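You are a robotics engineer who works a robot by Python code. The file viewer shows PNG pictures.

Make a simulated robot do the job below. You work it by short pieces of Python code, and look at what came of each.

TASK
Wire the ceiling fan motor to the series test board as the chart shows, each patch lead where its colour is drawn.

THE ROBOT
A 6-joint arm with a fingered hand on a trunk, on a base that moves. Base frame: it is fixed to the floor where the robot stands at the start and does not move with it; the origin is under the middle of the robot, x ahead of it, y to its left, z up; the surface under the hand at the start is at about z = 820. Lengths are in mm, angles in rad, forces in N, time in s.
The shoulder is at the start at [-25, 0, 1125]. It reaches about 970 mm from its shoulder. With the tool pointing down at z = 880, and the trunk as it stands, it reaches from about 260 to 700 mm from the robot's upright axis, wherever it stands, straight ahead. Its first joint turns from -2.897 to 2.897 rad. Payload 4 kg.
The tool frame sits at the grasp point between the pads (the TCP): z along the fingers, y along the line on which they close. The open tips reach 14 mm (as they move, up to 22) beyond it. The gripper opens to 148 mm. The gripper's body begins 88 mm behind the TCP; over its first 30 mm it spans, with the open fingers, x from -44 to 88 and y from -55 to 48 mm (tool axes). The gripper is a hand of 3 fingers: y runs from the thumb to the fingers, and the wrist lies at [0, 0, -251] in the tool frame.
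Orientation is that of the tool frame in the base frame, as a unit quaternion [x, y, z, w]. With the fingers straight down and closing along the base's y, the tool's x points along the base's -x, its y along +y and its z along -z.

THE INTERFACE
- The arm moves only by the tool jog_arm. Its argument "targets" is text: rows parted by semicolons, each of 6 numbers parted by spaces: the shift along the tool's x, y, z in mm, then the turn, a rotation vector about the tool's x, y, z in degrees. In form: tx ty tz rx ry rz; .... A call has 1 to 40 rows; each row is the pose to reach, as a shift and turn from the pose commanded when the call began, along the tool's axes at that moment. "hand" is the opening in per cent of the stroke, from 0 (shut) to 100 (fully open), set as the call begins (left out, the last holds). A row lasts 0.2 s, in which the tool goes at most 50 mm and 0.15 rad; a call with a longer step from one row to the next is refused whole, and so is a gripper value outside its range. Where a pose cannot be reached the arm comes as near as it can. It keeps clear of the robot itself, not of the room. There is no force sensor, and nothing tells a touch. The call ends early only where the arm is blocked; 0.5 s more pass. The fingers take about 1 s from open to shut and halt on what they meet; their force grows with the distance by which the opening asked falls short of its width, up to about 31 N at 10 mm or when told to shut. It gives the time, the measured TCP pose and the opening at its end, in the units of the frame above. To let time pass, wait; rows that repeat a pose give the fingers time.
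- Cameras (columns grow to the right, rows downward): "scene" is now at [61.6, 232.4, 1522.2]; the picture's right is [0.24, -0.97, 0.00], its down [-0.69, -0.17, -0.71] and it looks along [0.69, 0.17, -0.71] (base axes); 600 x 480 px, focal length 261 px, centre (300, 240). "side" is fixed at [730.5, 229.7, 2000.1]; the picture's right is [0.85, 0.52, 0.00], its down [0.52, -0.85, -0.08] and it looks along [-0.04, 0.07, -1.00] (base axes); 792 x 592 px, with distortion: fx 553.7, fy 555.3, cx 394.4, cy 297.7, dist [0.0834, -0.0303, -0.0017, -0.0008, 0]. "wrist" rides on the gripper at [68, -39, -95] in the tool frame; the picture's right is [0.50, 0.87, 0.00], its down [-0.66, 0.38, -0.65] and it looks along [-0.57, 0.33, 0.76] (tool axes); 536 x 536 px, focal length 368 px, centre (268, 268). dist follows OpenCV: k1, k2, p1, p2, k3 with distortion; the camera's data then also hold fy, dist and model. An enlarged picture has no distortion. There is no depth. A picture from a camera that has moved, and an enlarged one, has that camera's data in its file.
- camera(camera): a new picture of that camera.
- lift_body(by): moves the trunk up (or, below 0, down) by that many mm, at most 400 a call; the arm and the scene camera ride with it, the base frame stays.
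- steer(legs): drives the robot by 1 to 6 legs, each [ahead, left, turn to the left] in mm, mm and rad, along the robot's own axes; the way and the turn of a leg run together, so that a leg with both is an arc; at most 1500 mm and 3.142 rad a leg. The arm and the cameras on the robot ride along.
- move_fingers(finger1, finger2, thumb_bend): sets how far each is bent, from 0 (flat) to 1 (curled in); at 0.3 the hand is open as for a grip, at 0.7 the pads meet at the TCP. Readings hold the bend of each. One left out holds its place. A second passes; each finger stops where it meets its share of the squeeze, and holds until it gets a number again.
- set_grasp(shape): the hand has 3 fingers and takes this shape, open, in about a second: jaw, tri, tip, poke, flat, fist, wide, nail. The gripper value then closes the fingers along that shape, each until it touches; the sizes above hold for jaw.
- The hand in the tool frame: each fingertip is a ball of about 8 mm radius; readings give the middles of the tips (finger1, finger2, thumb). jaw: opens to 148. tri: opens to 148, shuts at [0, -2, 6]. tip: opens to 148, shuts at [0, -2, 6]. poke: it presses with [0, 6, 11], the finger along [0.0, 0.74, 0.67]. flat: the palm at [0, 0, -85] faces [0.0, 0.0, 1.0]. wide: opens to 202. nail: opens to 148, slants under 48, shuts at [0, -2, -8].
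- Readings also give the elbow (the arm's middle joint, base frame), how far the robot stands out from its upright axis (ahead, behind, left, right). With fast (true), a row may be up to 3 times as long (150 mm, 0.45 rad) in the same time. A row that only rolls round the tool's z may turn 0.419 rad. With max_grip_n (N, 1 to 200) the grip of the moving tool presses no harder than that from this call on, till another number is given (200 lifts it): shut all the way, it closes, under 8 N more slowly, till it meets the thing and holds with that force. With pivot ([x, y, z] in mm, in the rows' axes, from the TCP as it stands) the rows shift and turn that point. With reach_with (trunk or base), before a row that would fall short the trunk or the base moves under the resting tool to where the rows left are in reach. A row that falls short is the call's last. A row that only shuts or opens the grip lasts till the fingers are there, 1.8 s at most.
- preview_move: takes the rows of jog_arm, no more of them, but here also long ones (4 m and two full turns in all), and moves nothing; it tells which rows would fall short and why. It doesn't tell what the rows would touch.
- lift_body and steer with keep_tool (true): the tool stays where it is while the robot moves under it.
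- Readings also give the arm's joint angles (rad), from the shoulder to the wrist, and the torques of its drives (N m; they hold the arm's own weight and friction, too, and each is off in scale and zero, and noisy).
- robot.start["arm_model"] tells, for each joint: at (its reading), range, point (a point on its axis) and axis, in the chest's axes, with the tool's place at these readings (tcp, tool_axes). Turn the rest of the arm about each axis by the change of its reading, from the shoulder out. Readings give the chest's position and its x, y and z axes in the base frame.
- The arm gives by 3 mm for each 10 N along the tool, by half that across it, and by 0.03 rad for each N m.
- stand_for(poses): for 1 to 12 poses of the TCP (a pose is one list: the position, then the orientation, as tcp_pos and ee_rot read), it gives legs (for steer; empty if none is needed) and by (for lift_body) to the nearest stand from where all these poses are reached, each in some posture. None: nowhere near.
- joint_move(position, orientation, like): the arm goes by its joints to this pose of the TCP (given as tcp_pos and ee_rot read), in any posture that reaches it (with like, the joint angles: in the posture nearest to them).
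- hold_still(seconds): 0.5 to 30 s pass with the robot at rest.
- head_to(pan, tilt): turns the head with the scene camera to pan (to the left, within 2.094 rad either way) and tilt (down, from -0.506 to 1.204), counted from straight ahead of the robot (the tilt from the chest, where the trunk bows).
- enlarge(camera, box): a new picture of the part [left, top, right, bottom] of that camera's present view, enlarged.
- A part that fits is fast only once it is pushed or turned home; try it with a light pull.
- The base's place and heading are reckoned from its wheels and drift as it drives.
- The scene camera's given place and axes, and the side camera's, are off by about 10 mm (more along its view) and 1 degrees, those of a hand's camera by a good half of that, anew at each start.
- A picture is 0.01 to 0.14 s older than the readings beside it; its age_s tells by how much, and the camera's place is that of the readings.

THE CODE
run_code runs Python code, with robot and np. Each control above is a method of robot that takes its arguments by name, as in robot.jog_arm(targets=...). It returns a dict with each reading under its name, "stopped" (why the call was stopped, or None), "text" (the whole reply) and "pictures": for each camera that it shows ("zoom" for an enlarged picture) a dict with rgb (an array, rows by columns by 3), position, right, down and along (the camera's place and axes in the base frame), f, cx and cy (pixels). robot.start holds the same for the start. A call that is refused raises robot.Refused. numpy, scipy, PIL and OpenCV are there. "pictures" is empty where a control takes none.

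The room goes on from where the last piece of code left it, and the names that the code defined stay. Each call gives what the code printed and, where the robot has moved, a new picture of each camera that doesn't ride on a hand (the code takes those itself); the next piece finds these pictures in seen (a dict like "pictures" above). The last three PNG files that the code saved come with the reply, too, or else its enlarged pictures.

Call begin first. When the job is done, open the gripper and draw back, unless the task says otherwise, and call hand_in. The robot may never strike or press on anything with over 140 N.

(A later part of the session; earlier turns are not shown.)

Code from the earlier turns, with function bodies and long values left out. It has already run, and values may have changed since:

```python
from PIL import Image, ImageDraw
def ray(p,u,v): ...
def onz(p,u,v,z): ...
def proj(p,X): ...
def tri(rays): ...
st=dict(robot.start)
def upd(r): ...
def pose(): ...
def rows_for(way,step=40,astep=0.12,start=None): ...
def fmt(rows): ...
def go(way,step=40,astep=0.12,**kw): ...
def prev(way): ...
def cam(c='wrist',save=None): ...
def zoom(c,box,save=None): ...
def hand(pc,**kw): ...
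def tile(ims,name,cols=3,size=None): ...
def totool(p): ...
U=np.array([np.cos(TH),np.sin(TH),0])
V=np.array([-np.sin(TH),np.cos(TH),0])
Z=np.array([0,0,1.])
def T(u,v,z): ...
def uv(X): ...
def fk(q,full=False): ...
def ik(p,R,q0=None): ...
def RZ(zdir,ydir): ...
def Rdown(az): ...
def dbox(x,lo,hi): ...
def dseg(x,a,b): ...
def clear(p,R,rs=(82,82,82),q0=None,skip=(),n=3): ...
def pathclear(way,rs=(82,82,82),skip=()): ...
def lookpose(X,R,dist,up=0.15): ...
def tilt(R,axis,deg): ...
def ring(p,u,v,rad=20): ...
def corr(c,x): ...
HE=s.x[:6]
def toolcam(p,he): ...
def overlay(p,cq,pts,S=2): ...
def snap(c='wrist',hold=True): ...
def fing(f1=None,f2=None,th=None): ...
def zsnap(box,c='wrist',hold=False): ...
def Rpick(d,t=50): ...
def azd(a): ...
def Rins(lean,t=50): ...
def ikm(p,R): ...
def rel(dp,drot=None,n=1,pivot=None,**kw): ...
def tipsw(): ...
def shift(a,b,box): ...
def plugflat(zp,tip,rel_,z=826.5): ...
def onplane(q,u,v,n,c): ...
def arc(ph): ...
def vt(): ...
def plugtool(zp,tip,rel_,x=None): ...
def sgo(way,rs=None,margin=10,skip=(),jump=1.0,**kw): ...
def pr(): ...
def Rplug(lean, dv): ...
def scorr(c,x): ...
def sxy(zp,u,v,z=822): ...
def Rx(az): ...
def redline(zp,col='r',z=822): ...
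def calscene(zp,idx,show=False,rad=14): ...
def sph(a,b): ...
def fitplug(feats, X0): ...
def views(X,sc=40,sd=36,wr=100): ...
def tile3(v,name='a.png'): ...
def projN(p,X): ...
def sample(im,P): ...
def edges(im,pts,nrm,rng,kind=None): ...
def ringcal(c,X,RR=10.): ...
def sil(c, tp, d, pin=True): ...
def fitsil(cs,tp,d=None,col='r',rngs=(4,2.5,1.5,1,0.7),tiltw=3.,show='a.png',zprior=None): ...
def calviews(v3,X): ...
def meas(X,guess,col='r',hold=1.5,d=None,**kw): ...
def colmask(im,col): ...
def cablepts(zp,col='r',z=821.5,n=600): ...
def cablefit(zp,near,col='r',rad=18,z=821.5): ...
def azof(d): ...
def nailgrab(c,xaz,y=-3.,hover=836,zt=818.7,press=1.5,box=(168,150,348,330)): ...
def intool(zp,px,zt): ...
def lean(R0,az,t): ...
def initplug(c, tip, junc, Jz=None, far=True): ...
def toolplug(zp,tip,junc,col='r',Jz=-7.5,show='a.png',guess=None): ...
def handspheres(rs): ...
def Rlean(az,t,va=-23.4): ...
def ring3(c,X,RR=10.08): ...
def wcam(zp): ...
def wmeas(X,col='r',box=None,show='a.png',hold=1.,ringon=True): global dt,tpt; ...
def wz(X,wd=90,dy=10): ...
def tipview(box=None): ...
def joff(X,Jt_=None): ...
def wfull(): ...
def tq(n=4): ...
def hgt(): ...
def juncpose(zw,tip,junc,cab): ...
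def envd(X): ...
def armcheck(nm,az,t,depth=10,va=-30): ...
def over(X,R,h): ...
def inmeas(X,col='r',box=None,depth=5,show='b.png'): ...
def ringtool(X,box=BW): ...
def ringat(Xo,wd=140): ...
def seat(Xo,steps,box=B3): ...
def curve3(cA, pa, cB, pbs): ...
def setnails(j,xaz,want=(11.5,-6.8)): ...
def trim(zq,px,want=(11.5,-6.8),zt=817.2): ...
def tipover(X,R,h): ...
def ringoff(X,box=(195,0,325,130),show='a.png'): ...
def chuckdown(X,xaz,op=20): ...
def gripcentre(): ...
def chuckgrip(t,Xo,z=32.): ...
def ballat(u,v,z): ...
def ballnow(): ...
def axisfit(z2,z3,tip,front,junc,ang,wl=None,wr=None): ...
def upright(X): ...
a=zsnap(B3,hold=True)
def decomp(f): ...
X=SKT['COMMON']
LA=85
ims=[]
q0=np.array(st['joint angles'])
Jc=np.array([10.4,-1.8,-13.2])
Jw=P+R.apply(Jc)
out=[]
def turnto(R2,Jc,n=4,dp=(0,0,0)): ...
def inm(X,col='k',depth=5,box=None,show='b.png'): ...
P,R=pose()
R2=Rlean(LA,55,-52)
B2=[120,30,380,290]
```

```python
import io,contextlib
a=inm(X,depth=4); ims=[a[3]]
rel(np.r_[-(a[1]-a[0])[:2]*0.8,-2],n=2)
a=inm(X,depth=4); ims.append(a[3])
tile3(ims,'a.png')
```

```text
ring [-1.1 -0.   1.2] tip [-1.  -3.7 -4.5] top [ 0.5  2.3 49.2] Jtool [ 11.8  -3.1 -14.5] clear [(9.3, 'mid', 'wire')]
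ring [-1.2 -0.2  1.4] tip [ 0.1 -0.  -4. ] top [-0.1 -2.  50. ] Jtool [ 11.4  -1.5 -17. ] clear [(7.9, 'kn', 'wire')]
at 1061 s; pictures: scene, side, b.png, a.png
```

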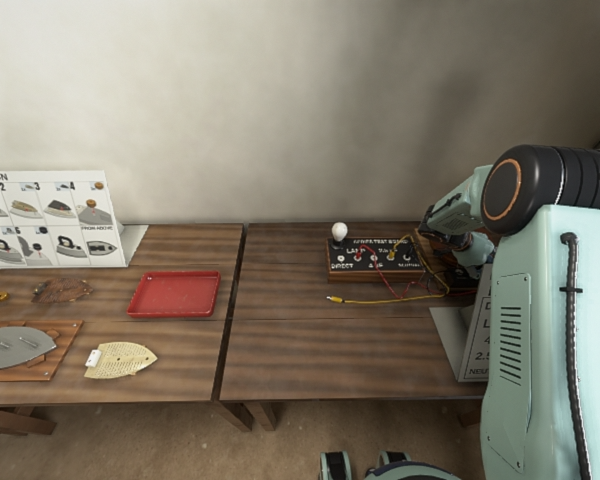

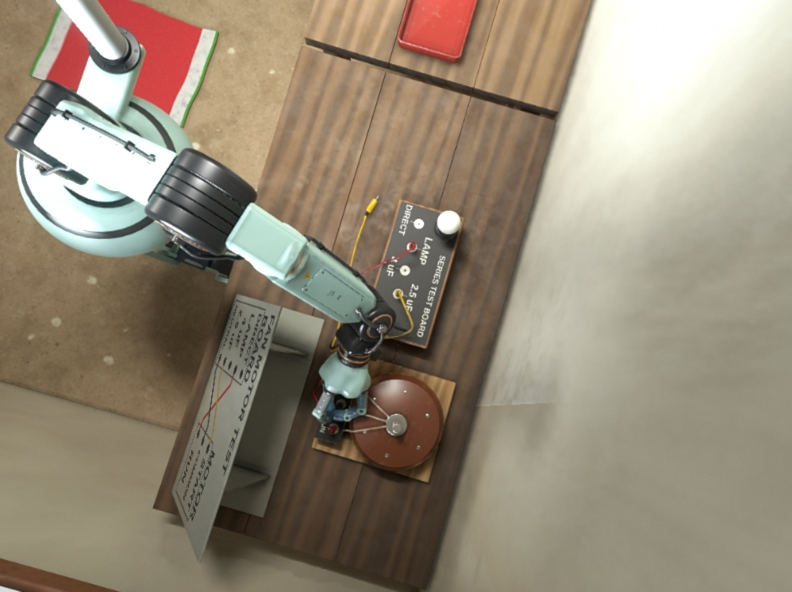

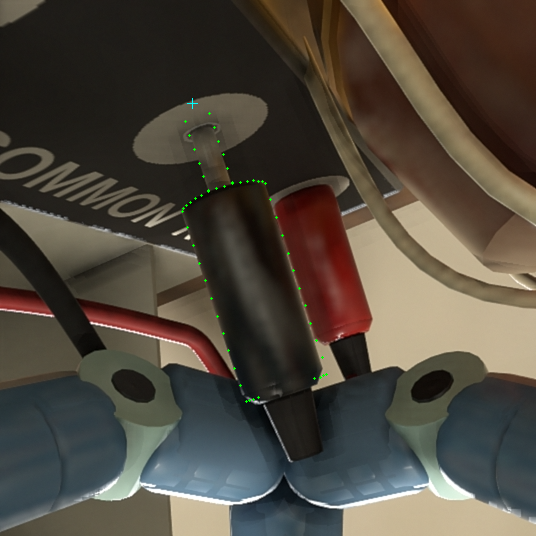

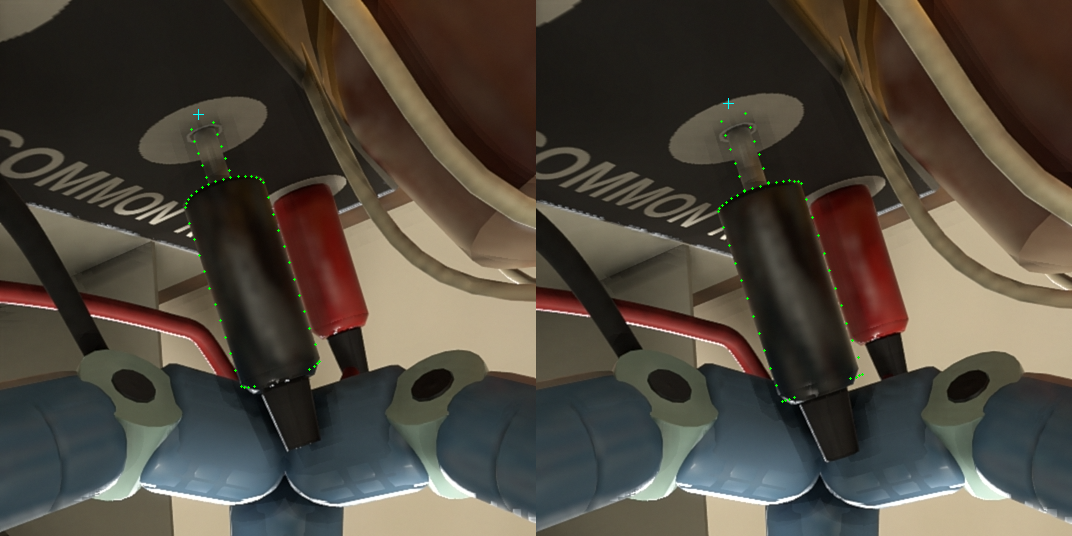

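```python
ims=[]
for i in range(2):
    rel(np.r_[-a[1][:2]*0.7,-2],n=2)
    a=inm(X,depth=-a[0][2]); ims.append(a[3])
tile3(ims,'a.png')
pr()
```

```text
ring [-0.6  0.3  0.7] tip [-0.5 -1.8 -4.2] top [-1.4  1.4 49.7] Jtool [ 10.4  -2.1 -19.6] clear [(6.0, 'mid', 'wire')]
ring [-0.9  0.3  1. ] tip [-1.  -3.3 -4.9] top [-1.2 -0.8 49. ] Jtool [  8.6  -1.1 -18.9] clear [(4.4, 'mid', 'wire')]
[ 702.8 -140.8  913.4] [[6.1, 6.0, -9.0], [-7.4, 5.3, -7.1], [0.7, -7.8, -7.8]] [919.3 924.6 912.5] 0.0
at 1064 s; pictures: scene, side, b.png, a.png
```

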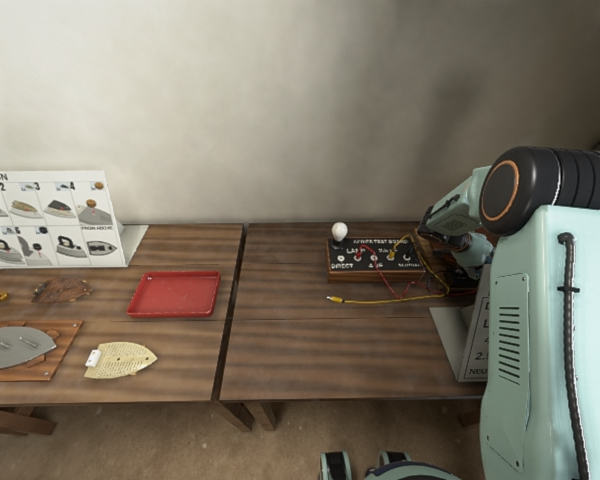

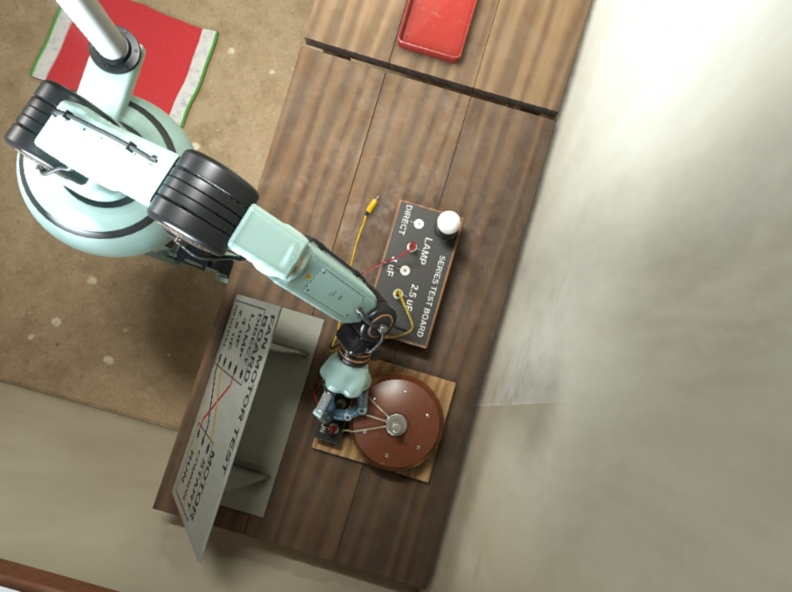

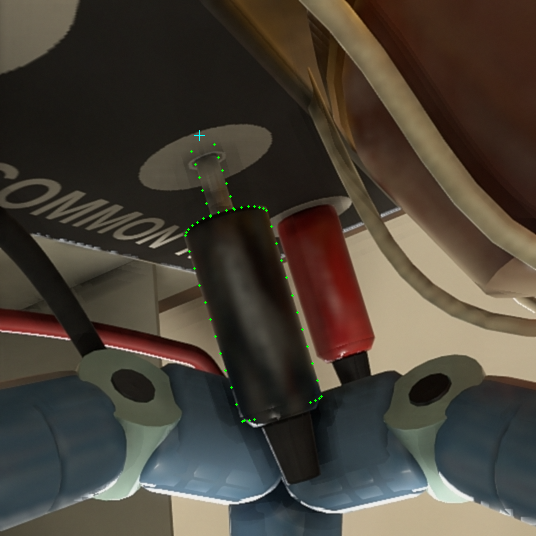

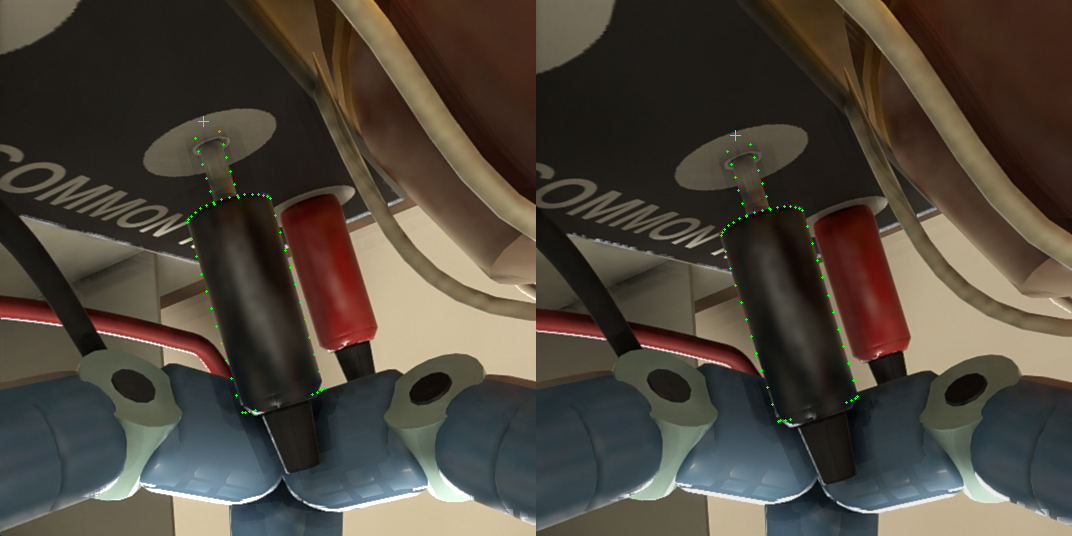

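```python
print(st['bend'],st['joint torques'])
z1=zsnap([295,360,395,440],'side')
z2=zsnap([210,190,310,290])
tile3([z1,wfull(),z2],'a.png')
```

```text
[0.75, 0.74, 0.64] [0.6, -21.27, 0.36, -4.46, -0.34, 0.25, -0.1]
at 1064 s; pictures: a.png
```

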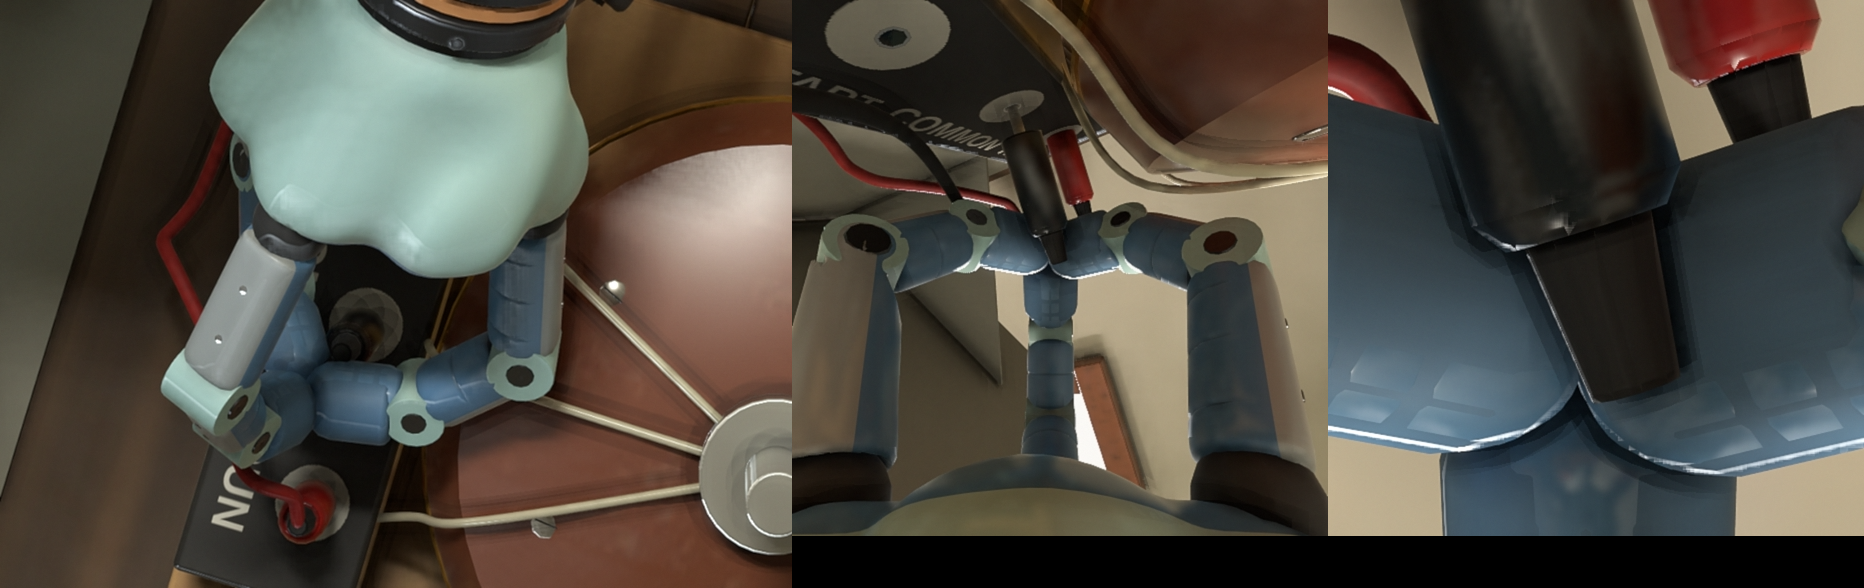

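```python
hand(0,max_grip_n=12); pr()
P,R=pose(); q0=np.array(st['joint angles'])
Jc=np.array([9.5,-1.5,-19]); Jw=P+R.apply(Jc)
for la,t,va in [(85,55,-52),(80,45,-56),(78,40,-58),(75,35,-60),(75,30,-60),(70,30,-62)]:
    R2=Rlean(la,t,va); P2=Jw-R2.apply(Jc)
    print(la,t,va,R2.inv().apply(-Z).round(2),[clear(P2-Z*dz,R2,(8,8,9),q0,n=1)[2] for dz in (0,4,8)])
a=inm(X,depth=4.5)
```

```text
nail 0 w 0.0 [0.75, 0.74, 0.64] [[6.1, 6.0, -9.0], [-7.4, 5.3, -7.1], [0.7, -7.8, -7.8]]
[ 702.7 -140.8  913.3] [[6.1, 6.0, -9.0], [-7.4, 5.3, -7.1], [0.7, -7.8, -7.8]] [919.2 924.5 912.4] 0.0
85 55 -52 [ 0.5 -0.7  0.6] [[(4.4, 'mid', 'wire')], [(0.8, 'mid', 'wire')], [(-2.7, 'mid', 'wire')]]
80 45 -56 [ 0.4 -0.6  0.7] [[(6.4, 'kn', 'wire')], [(2.7, 'kn', 'wire')], [(-0.9, 'kn', 'wire')]]
78 40 -58 [ 0.3 -0.6  0.8] [[(8.2, 'kn', 'wire')], [(4.6, 'kn', 'wire')], [(1.0, 'kn', 'wire')]]
75 35 -60 [ 0.3 -0.5  0.8] [[(10.5, 'mid', 'wire')], [(7.2, 'kn', 'wire')], [(3.9, 'kn', 'wire')]]
75 30 -60 [ 0.2 -0.4  0.9] [[(10.4, 'mid', 'wire')], [(7.5, 'mid', 'wire')], [(4.7, 'kn', 'wire')]]
70 30 -62 [ 0.2 -0.4  0.9] [[(13.1, 'mid', 'wire')], [(10.3, 'mid', 'wire')], [(6.7, 'mid', 'motor')]]
ring [-0.9  0.3  1. ] tip [-1.  -3.4 -5. ] top [-1.3 -1.  48.9] Jtool [  8.6  -0.8 -18.8] clear [(4.2, 'mid', 'wire')]
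at 1065 s; pictures: scene, side, b.png
```

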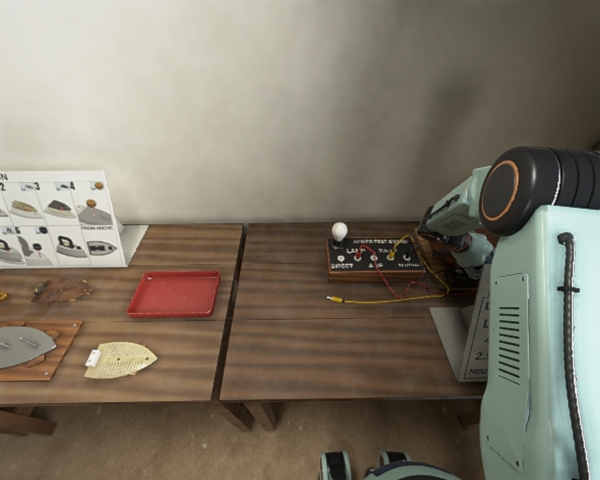

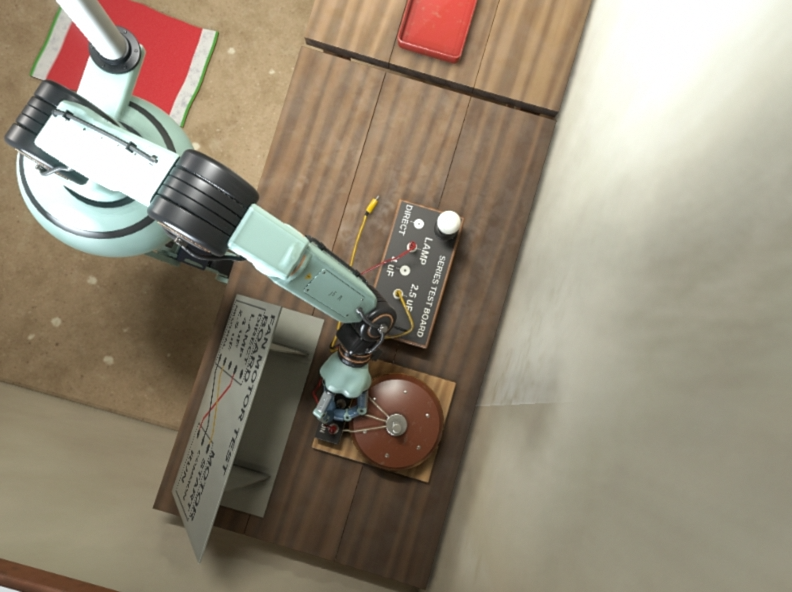

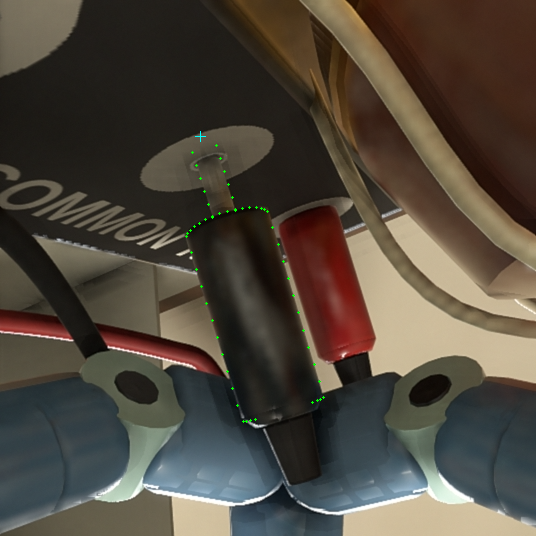

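```python
P,R=pose()
Sc=np.array([14.7,-8.3,-13.0])
R2=Rlean(78,44,-57)
rel([0,0,0],drot=(R2*R.inv()).as_rotvec(),n=10,pivot=Sc)
B2=[120,30,380,290]
a=inm(X,depth=4.5); pr()
z1=zsnap([295,360,395,440],'side')
tile3([z1,a[3]],'a.png')
```

```text
ring [-0.1  0.4  0.6] tip [-0.8 -1.9 -6.9] top [-3.7 -5.9 46.9] Jtool [  7.3  -0.3 -15.7] clear [(6.8, 'kn', 'wire')]
[ 700.2 -139.7  908.2] [[6.1, 6.0, -9.0], [-6.3, 4.8, -7.0], [0.7, -7.8, -7.8]] [915.9 918.4 909. ] 0.0
at 1068 s; pictures: scene, side, b.png, a.png
```

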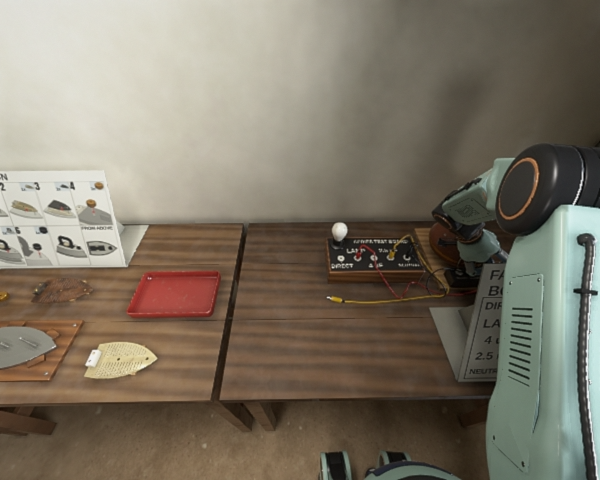

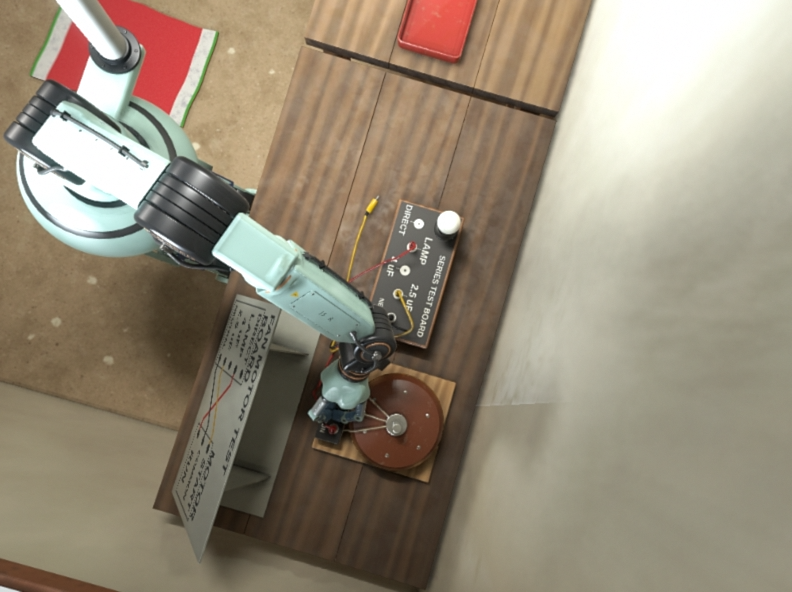

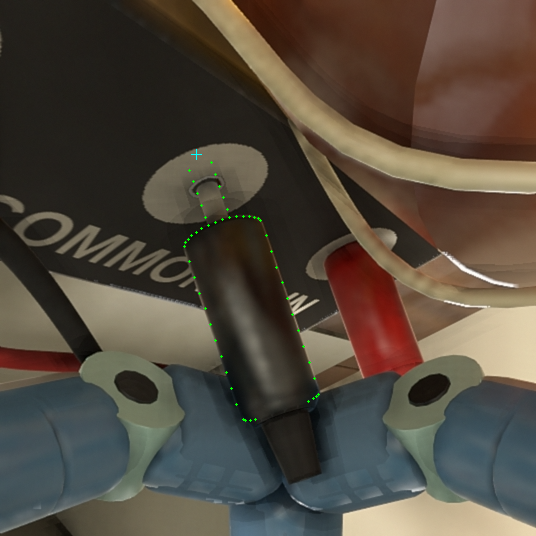

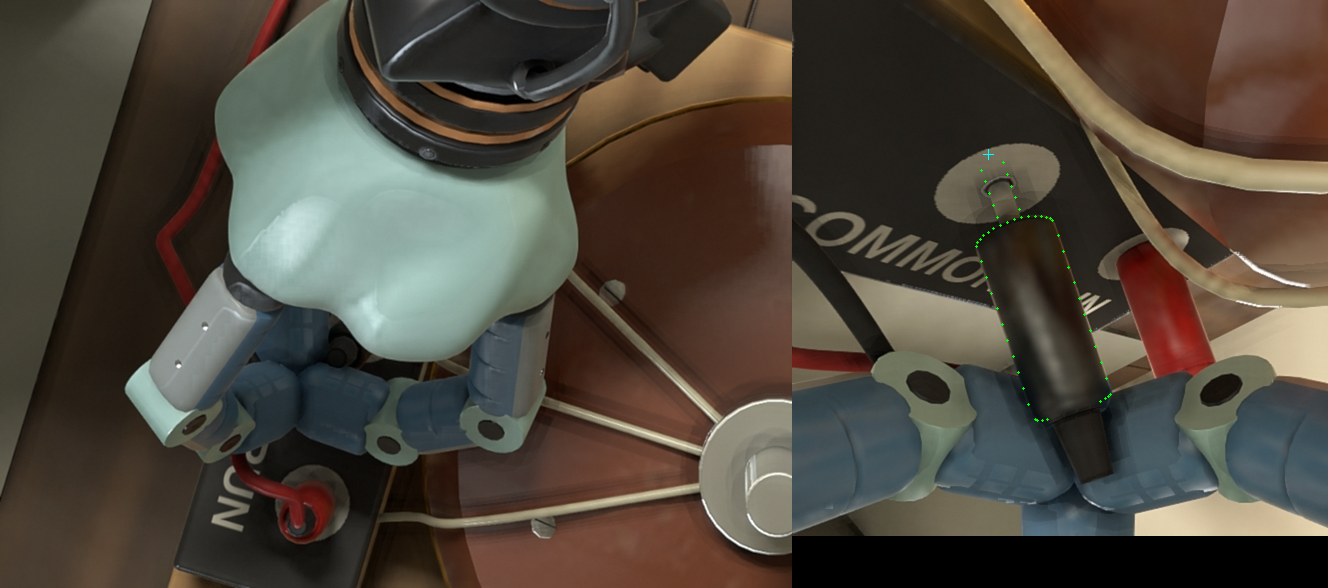

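```python
rel(2.0*U+3.5*V,n=2)
a=inm(X,depth=7); ims=[a[3]]
rel([0,0,-1.5])
a=inm(X,depth=7.5); ims.append(a[3]); pr()
tile3(ims,'a.png')
```

```text
ring [-1.  -1.   0.3] tip [ 0.1 -0.2 -6.8] top [-1.7 -2.4 47.1] Jtool [  7.1   0.1 -15.6] clear [(5.8, 'kn', 'wire')]
ring [-1.6  0.   0.5] tip [ 0.3  0.  -7.5] top [-1.4 -1.7 46.5] Jtool [  7.5   0.1 -16.9] clear [(4.9, 'kn', 'wire')]
[ 700.5 -136.5  906.6] [[6.1, 6.0, -9.0], [-7.0, 5.2, -8.3], [0.1, -6.8, -7.4]] [914.3 918.2 907.9] 0.0
at 1070 s; pictures: scene, side, b.png, a.png
```

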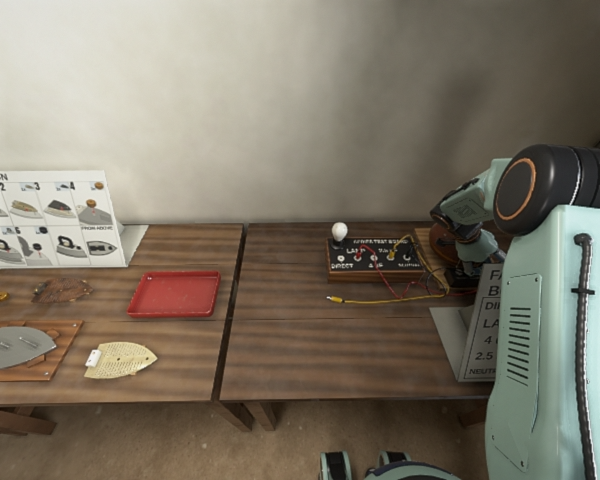

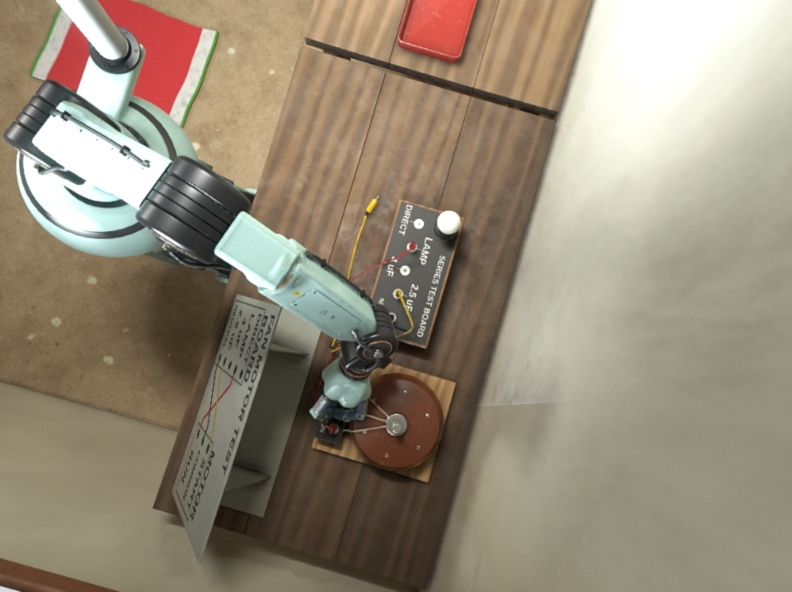

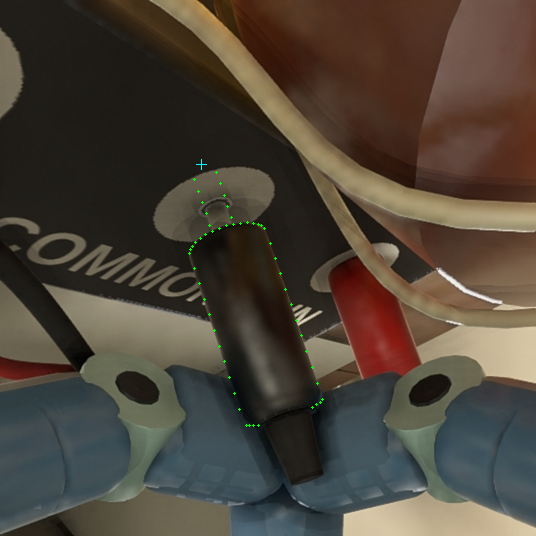

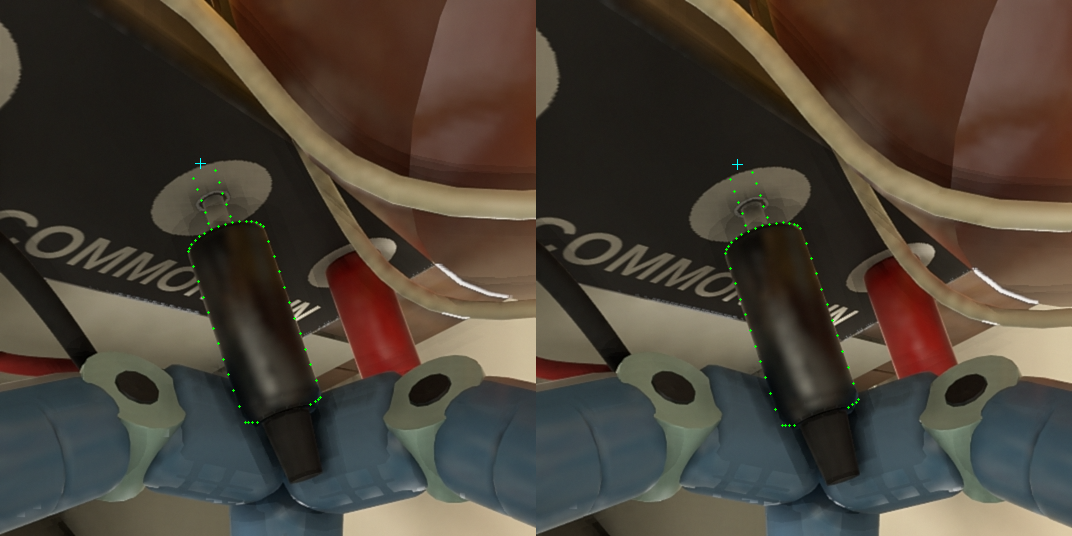

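```python
rel(0.3*U+1.2*V-1.2*Z)
a=inm(X,depth=8.3); pr()
P,R=pose(); q0=np.array(st['joint angles'])
for rs in [(8,8,9),(14,14,15),(19,19,19)]: print(rs,clear(P,R,rs,q0,n=3)[2])
print(R.apply([0,0,-1]), uv(R.apply([0,0,-1])))
```

```text
ring [-1.3 -0.   0.1] tip [ 0.3  0.3 -8. ] top [-1.8 -1.2 46. ] Jtool [  7.    0.8 -16.6] clear [(3.7, 'kn', 'wire')]
[ 700.6 -135.3  905.3] [[6.1, 6.0, -9.0], [-7.0, 5.2, -8.3], [0.1, -6.8, -7.4]] [913.  916.9 906.7] 0.0
(8, 8, 9) [(3.7, 'kn', 'wire'), (4.1, 'mid', 'wire'), (9.0, 'mid', 'motor')]
(14, 14, 15) [(2.5, 'kn', 'wire'), (2.7, 'mid', 'wire'), (5.3, 'dj', 'motor')]
(19, 19, 19) [(1.6, 'mid', 'wire'), (2.0, 'kn', 'wire'), (3.2, 'dj', 'motor')]
[-0.   0.7  0.7] [0.1 0.7 0.7]
at 1071 s; pictures: scene, side, b.png
```

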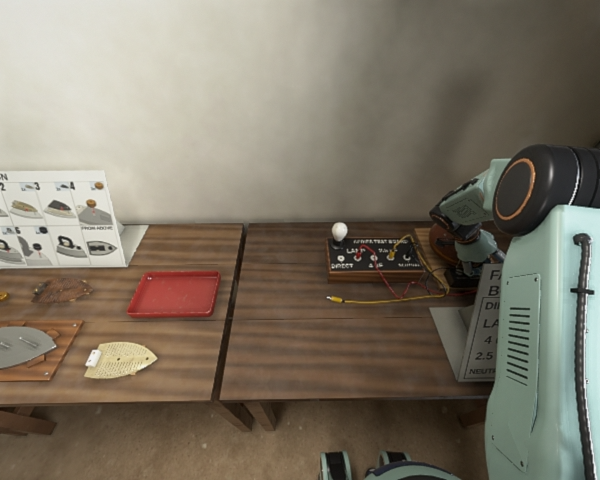

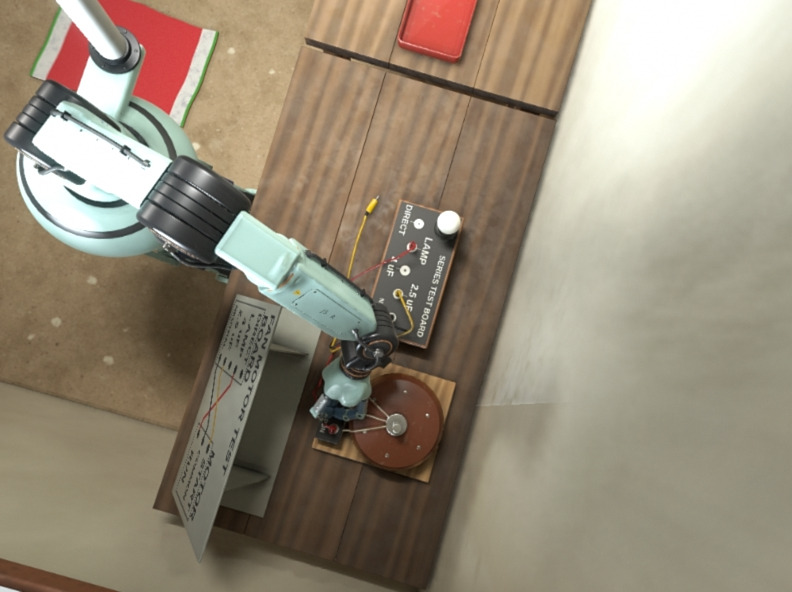

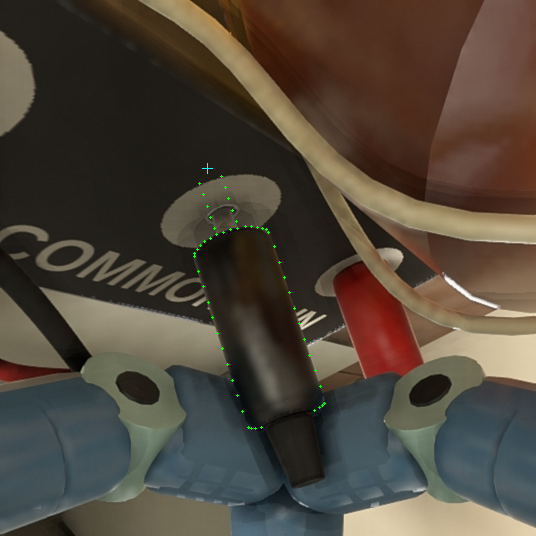

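```python
rel([0,0,2.5],n=2)
hand(14,max_grip_n=200)
ims=[zsnap(B2,hold=True)]
P,R=pose()
rel(R.apply([1,-0.5,-10])+Z*2,n=3); ims.append(zsnap(B2,hold=True))
rel(R.apply([1,-0.5,-10])+Z*3,n=3); ims.append(zsnap(B2,hold=True))
tile3(ims,'a.png'); pr()
```

```text
nail 14 w 21.8 [0.7, 0.7, 0.57] [[15.7, 9.3, -7.6], [-15.8, 10.1, -7.4], [0.4, -19.3, -8.0]]
[ 704.8 -121.   925.7] [[16.5, 9.9, -7.8], [-15.8, 10.1, -7.4], [0.4, -19.3, -8.0]] [931.  942.8 920.1] 21.7
at 1077 s; pictures: scene, side, a.png
```

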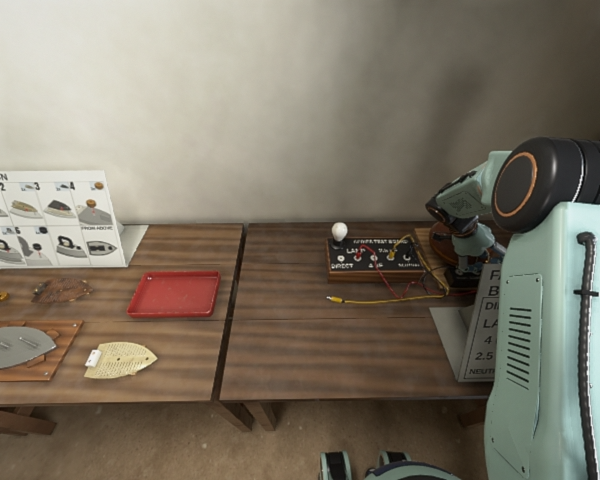

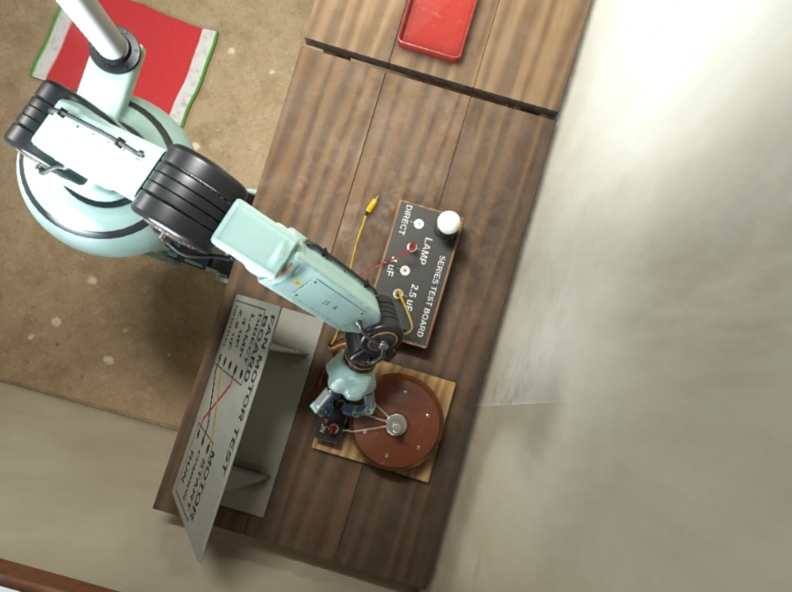

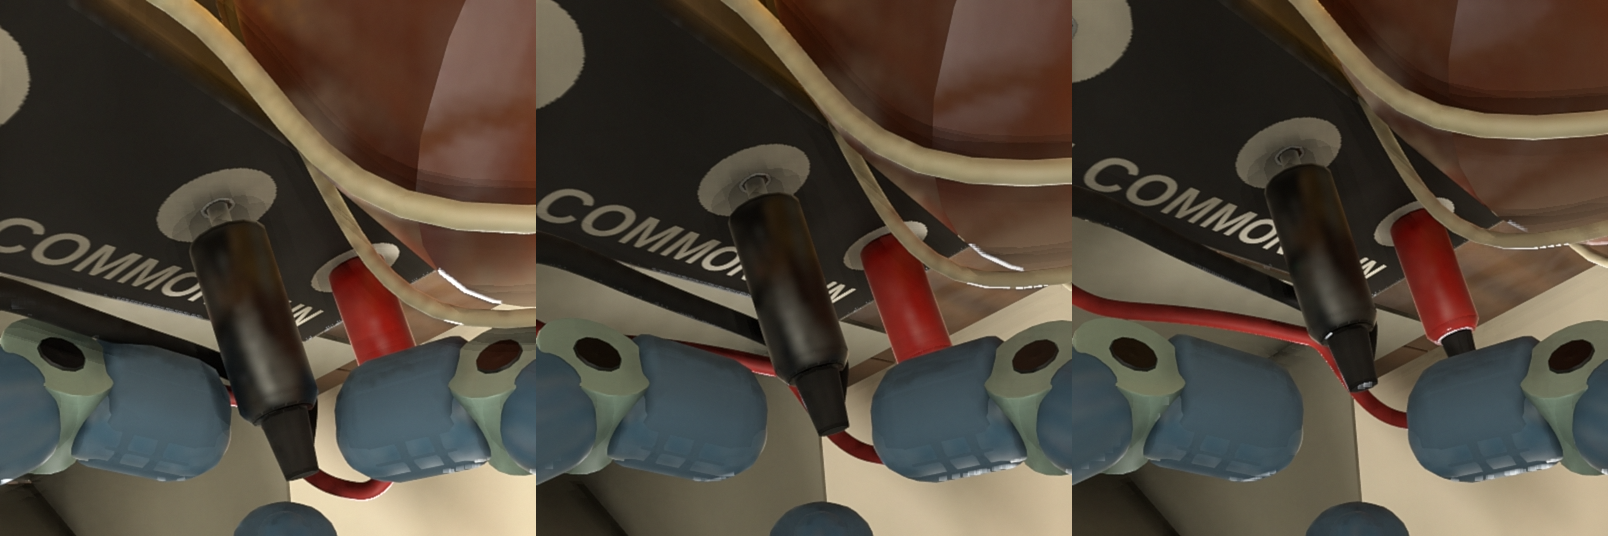

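```python
P,R=pose()
rel(R.apply([0,0,-15])+Z*15,n=3)
P,R=pose()
r=sgo([(P+Z*50,R),(X+Z*160+V*15,Rx(110))],step=25)
upd(robot.set_grasp(shape='tip')); hand(20,max_grip_n=200)
w=wfull()
c=corr(w,HE); pc=proj(c,X+Z*25); print(pc)
zw=zsnap([int(pc[0])-90,max(0,int(pc[1])-90),int(pc[0])+90,max(0,int(pc[1])-90)+180])
z1=zsnap([295,360,395,440],'side')
tile3([w,zw,z1],'a.png'); pr()
```

```text
check ((51.6, 'cam', 'chart'), np.float64(0.0), np.float64(0.36), [0.53, 0.59, 0.0, 1.28, 0.07, 1.16, -0.91])
at [ 716.4   79.7 1029.5] err [ 0.2 -0.2  0.4] ang 0.004 w 21.8 q [0.529, 0.593, 0.0, 1.274, 0.068, 1.161, -0.904]
tip 20 w 28.2 [0.63, 0.63, 0.63] [[18.3, 11.9, 6.2], [-19.1, 10.8, 7.2], [0.4, -22.8, 5.8]]
[242.1 127. ]
[ 712.7 -107.1 1029.5] [[18.3, 11.9, 6.2], [-19.1, 10.8, 7.2], [0.4, -22.8, 5.8]] [1023.2 1022.3 1023.8] 28.2
at 1085 s; pictures: scene, side, a.png
```

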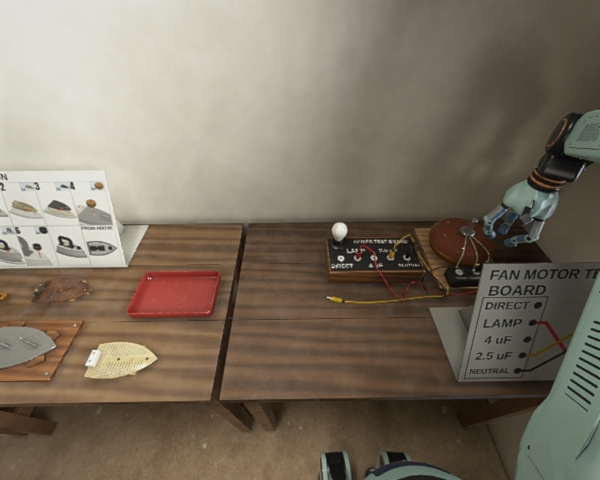

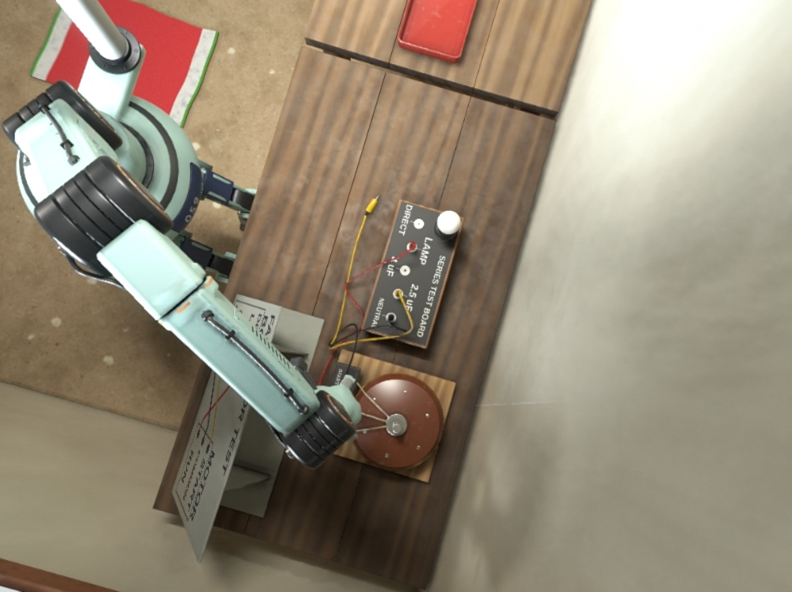

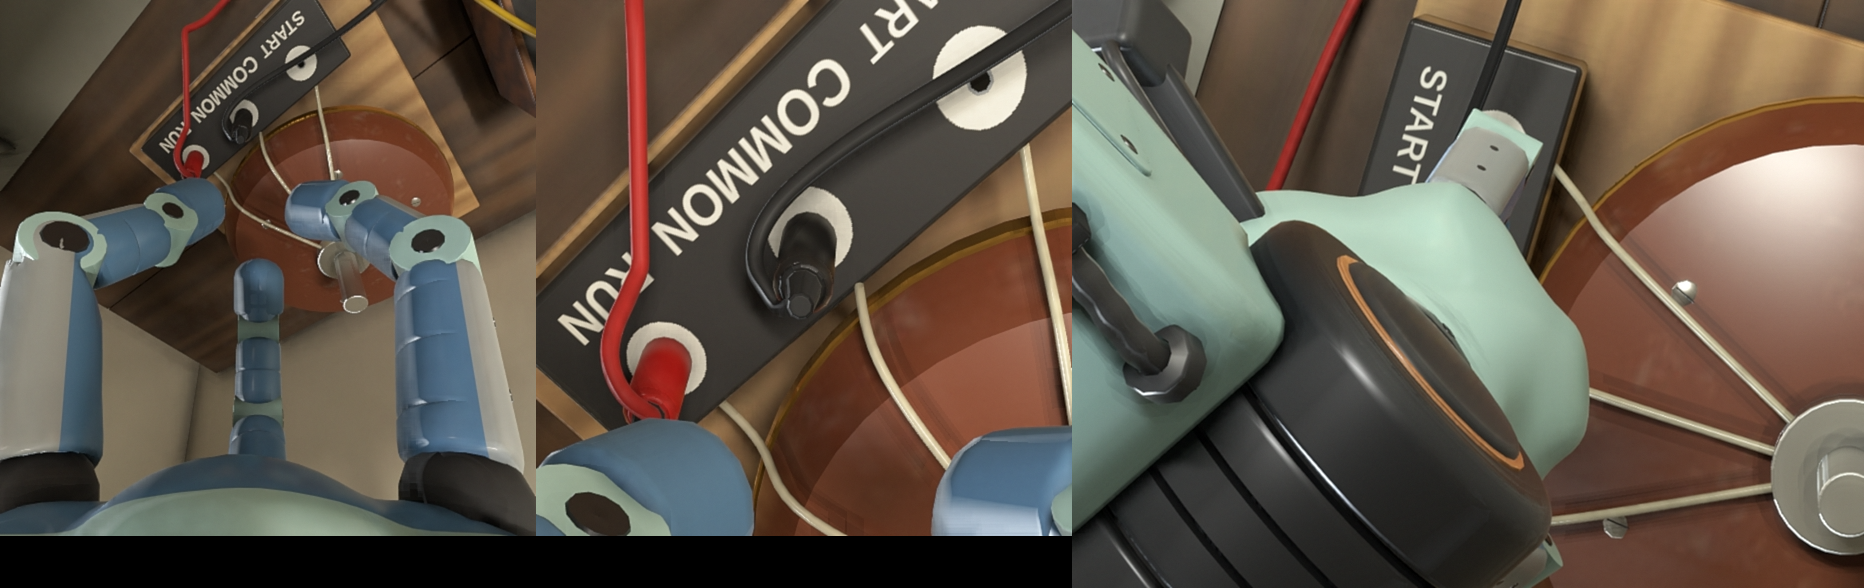

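```python
cA=wcam(zw)
decomp(curve3)
r=sgo([(X+Z*120+V*0-U*0,Rx(50))],step=25)
upd(robot.hold_still(seconds=0.6))
w=wfull()
c=corr(w,HE); pc=proj(c,X+Z*25); print(pc)
zw2=zsnap([int(pc[0])-130,max(0,int(pc[1])-130),int(pc[0])+130,max(0,int(pc[1])-130)+260])
cB=wcam(zw2)
tile3([zw,zw2,w],'a.png'); pr()
```

```text
== curve3 (cA, pa, cB, pbs)
None ->best
zip pbs None -1 binary_sli pbs 1 None binary_sli call2 get_iter for_iter217 unpack_seq2 ->a, b
np .linspace 0 1 40 call3 get_iter for_iter185 ->t
np .array a call1 1 t - * np .array b call1 t * + ->p ray cA build_list1 pa list_exten1 call6 call0 unpack_seq2 ->o1, d1 ray cB build_list1 p list_exten1 call6 call0 unpack_seq2 ->o2, d2 np .cross d1, d2 call2 ->n abs o2, o1 - n @ call1 np .linalg .norm n call1 / ->e
best pop_jump_i10 e, best 0 binary_sub bool(<) pop_jump_i2 jump_backw165 e tri o1, d1 build_tupl2 o2, d2 build_tupl2 build_list2 call1 0 binary_sub build_tupl2 ->best jump_backw187
end_for jump_backw219
end_for
best 1 binary_sub return_val
check ((57.5, 'tip', 'plugRUN'), np.float64(0.0), np.float64(0.2), [0.55, 0.66, 0.0, 1.28, 0.08, 1.09, 0.11])
at [720.4  66.  990.5] err [0.4 0.6 1.4] ang 0.006 w 28.3 q [0.546, 0.658, 0.0, 1.278, 0.079, 1.094, 0.12]
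[255.9 139.7]
[ 713.4 -121.7  990. ] [[19.3, 11.1, 5.7], [-19.6, 10.6, 6.5], [0.4, -22.8, 5.8]] [984.3 983.5 984.2] 28.3
at 1088 s; pictures: scene, side, a.png
```

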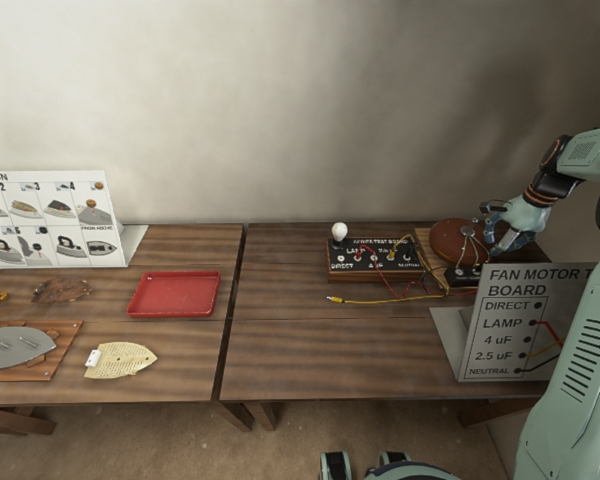

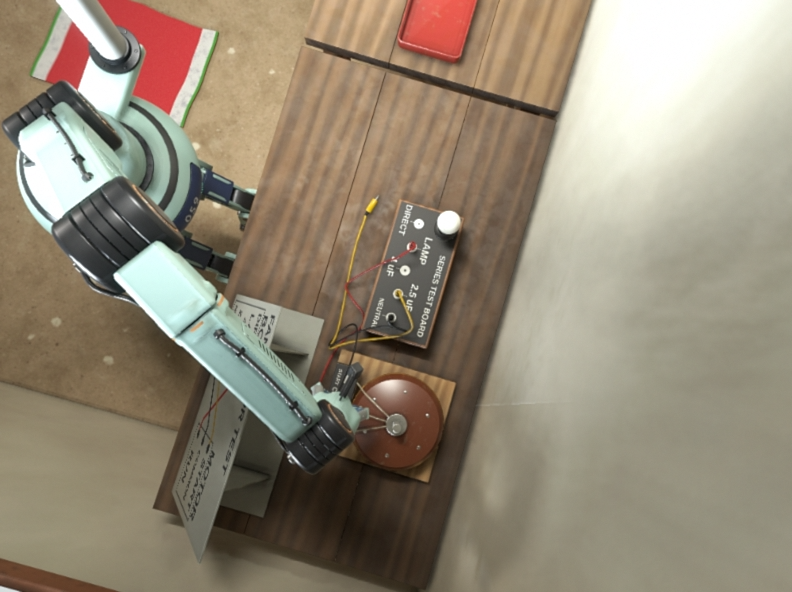

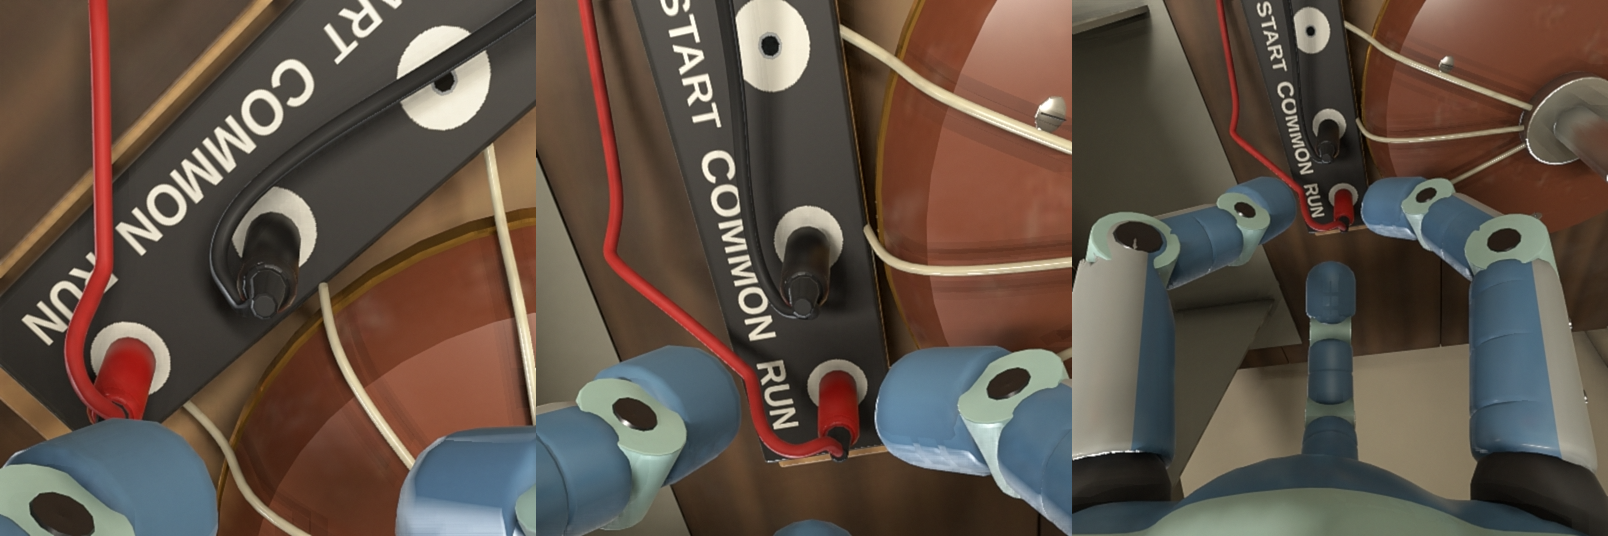

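```python
pbs=[(262,318),(245,312),(228,285),(217,240),(208,180),(200,110),(192,50),(190,0)]
for pa in [(240,305),(225,285),(217,255),(228,220),(255,190),(300,160),(350,128),(400,98),(450,65),(500,30)]:
    p=curve3(cA,pa,cB,pbs); d=uv(p-X); print(pa,d,'r',round(np.hypot(*d[:2]),1),'az',round(np.degrees(np.arctan2(d[1],d[0]))%360))
o1,d1=ray(cA,264,305);o2,d2=ray(cB,267,305); print('top',uv(tri([(o1,d1),(o2,d2)])[0]-X))
```

```text
(240, 305) [-4.5 -4.5 41.2] r 6.4 az 225
(225, 285) [-8.  -6.3 34. ] r 10.1 az 218
(217, 255) [-11.8  -5.9  25.2] r 13.2 az 207
(228, 220) [-14.4  -0.7  19.2] r 14.5 az 183
(255, 190) [-14.8   7.5  17.2] r 16.6 az 153
(300, 160) [-13.6  19.5  19.3] r 23.8 az 125
(350, 128) [-12.   31.9  21.5] r 34.0 az 111
(400, 98) [-10.3  43.5  23.7] r 44.7 az 103
(450, 65) [-8.9 54.7 25. ] r 55.4 az 99
(500, 30) [-7.3 64.5 24.8] r 64.9 az 96
top [-2.1  0.2 44.2]
at 1088 s; pictures: none, as the robot has not moved
```

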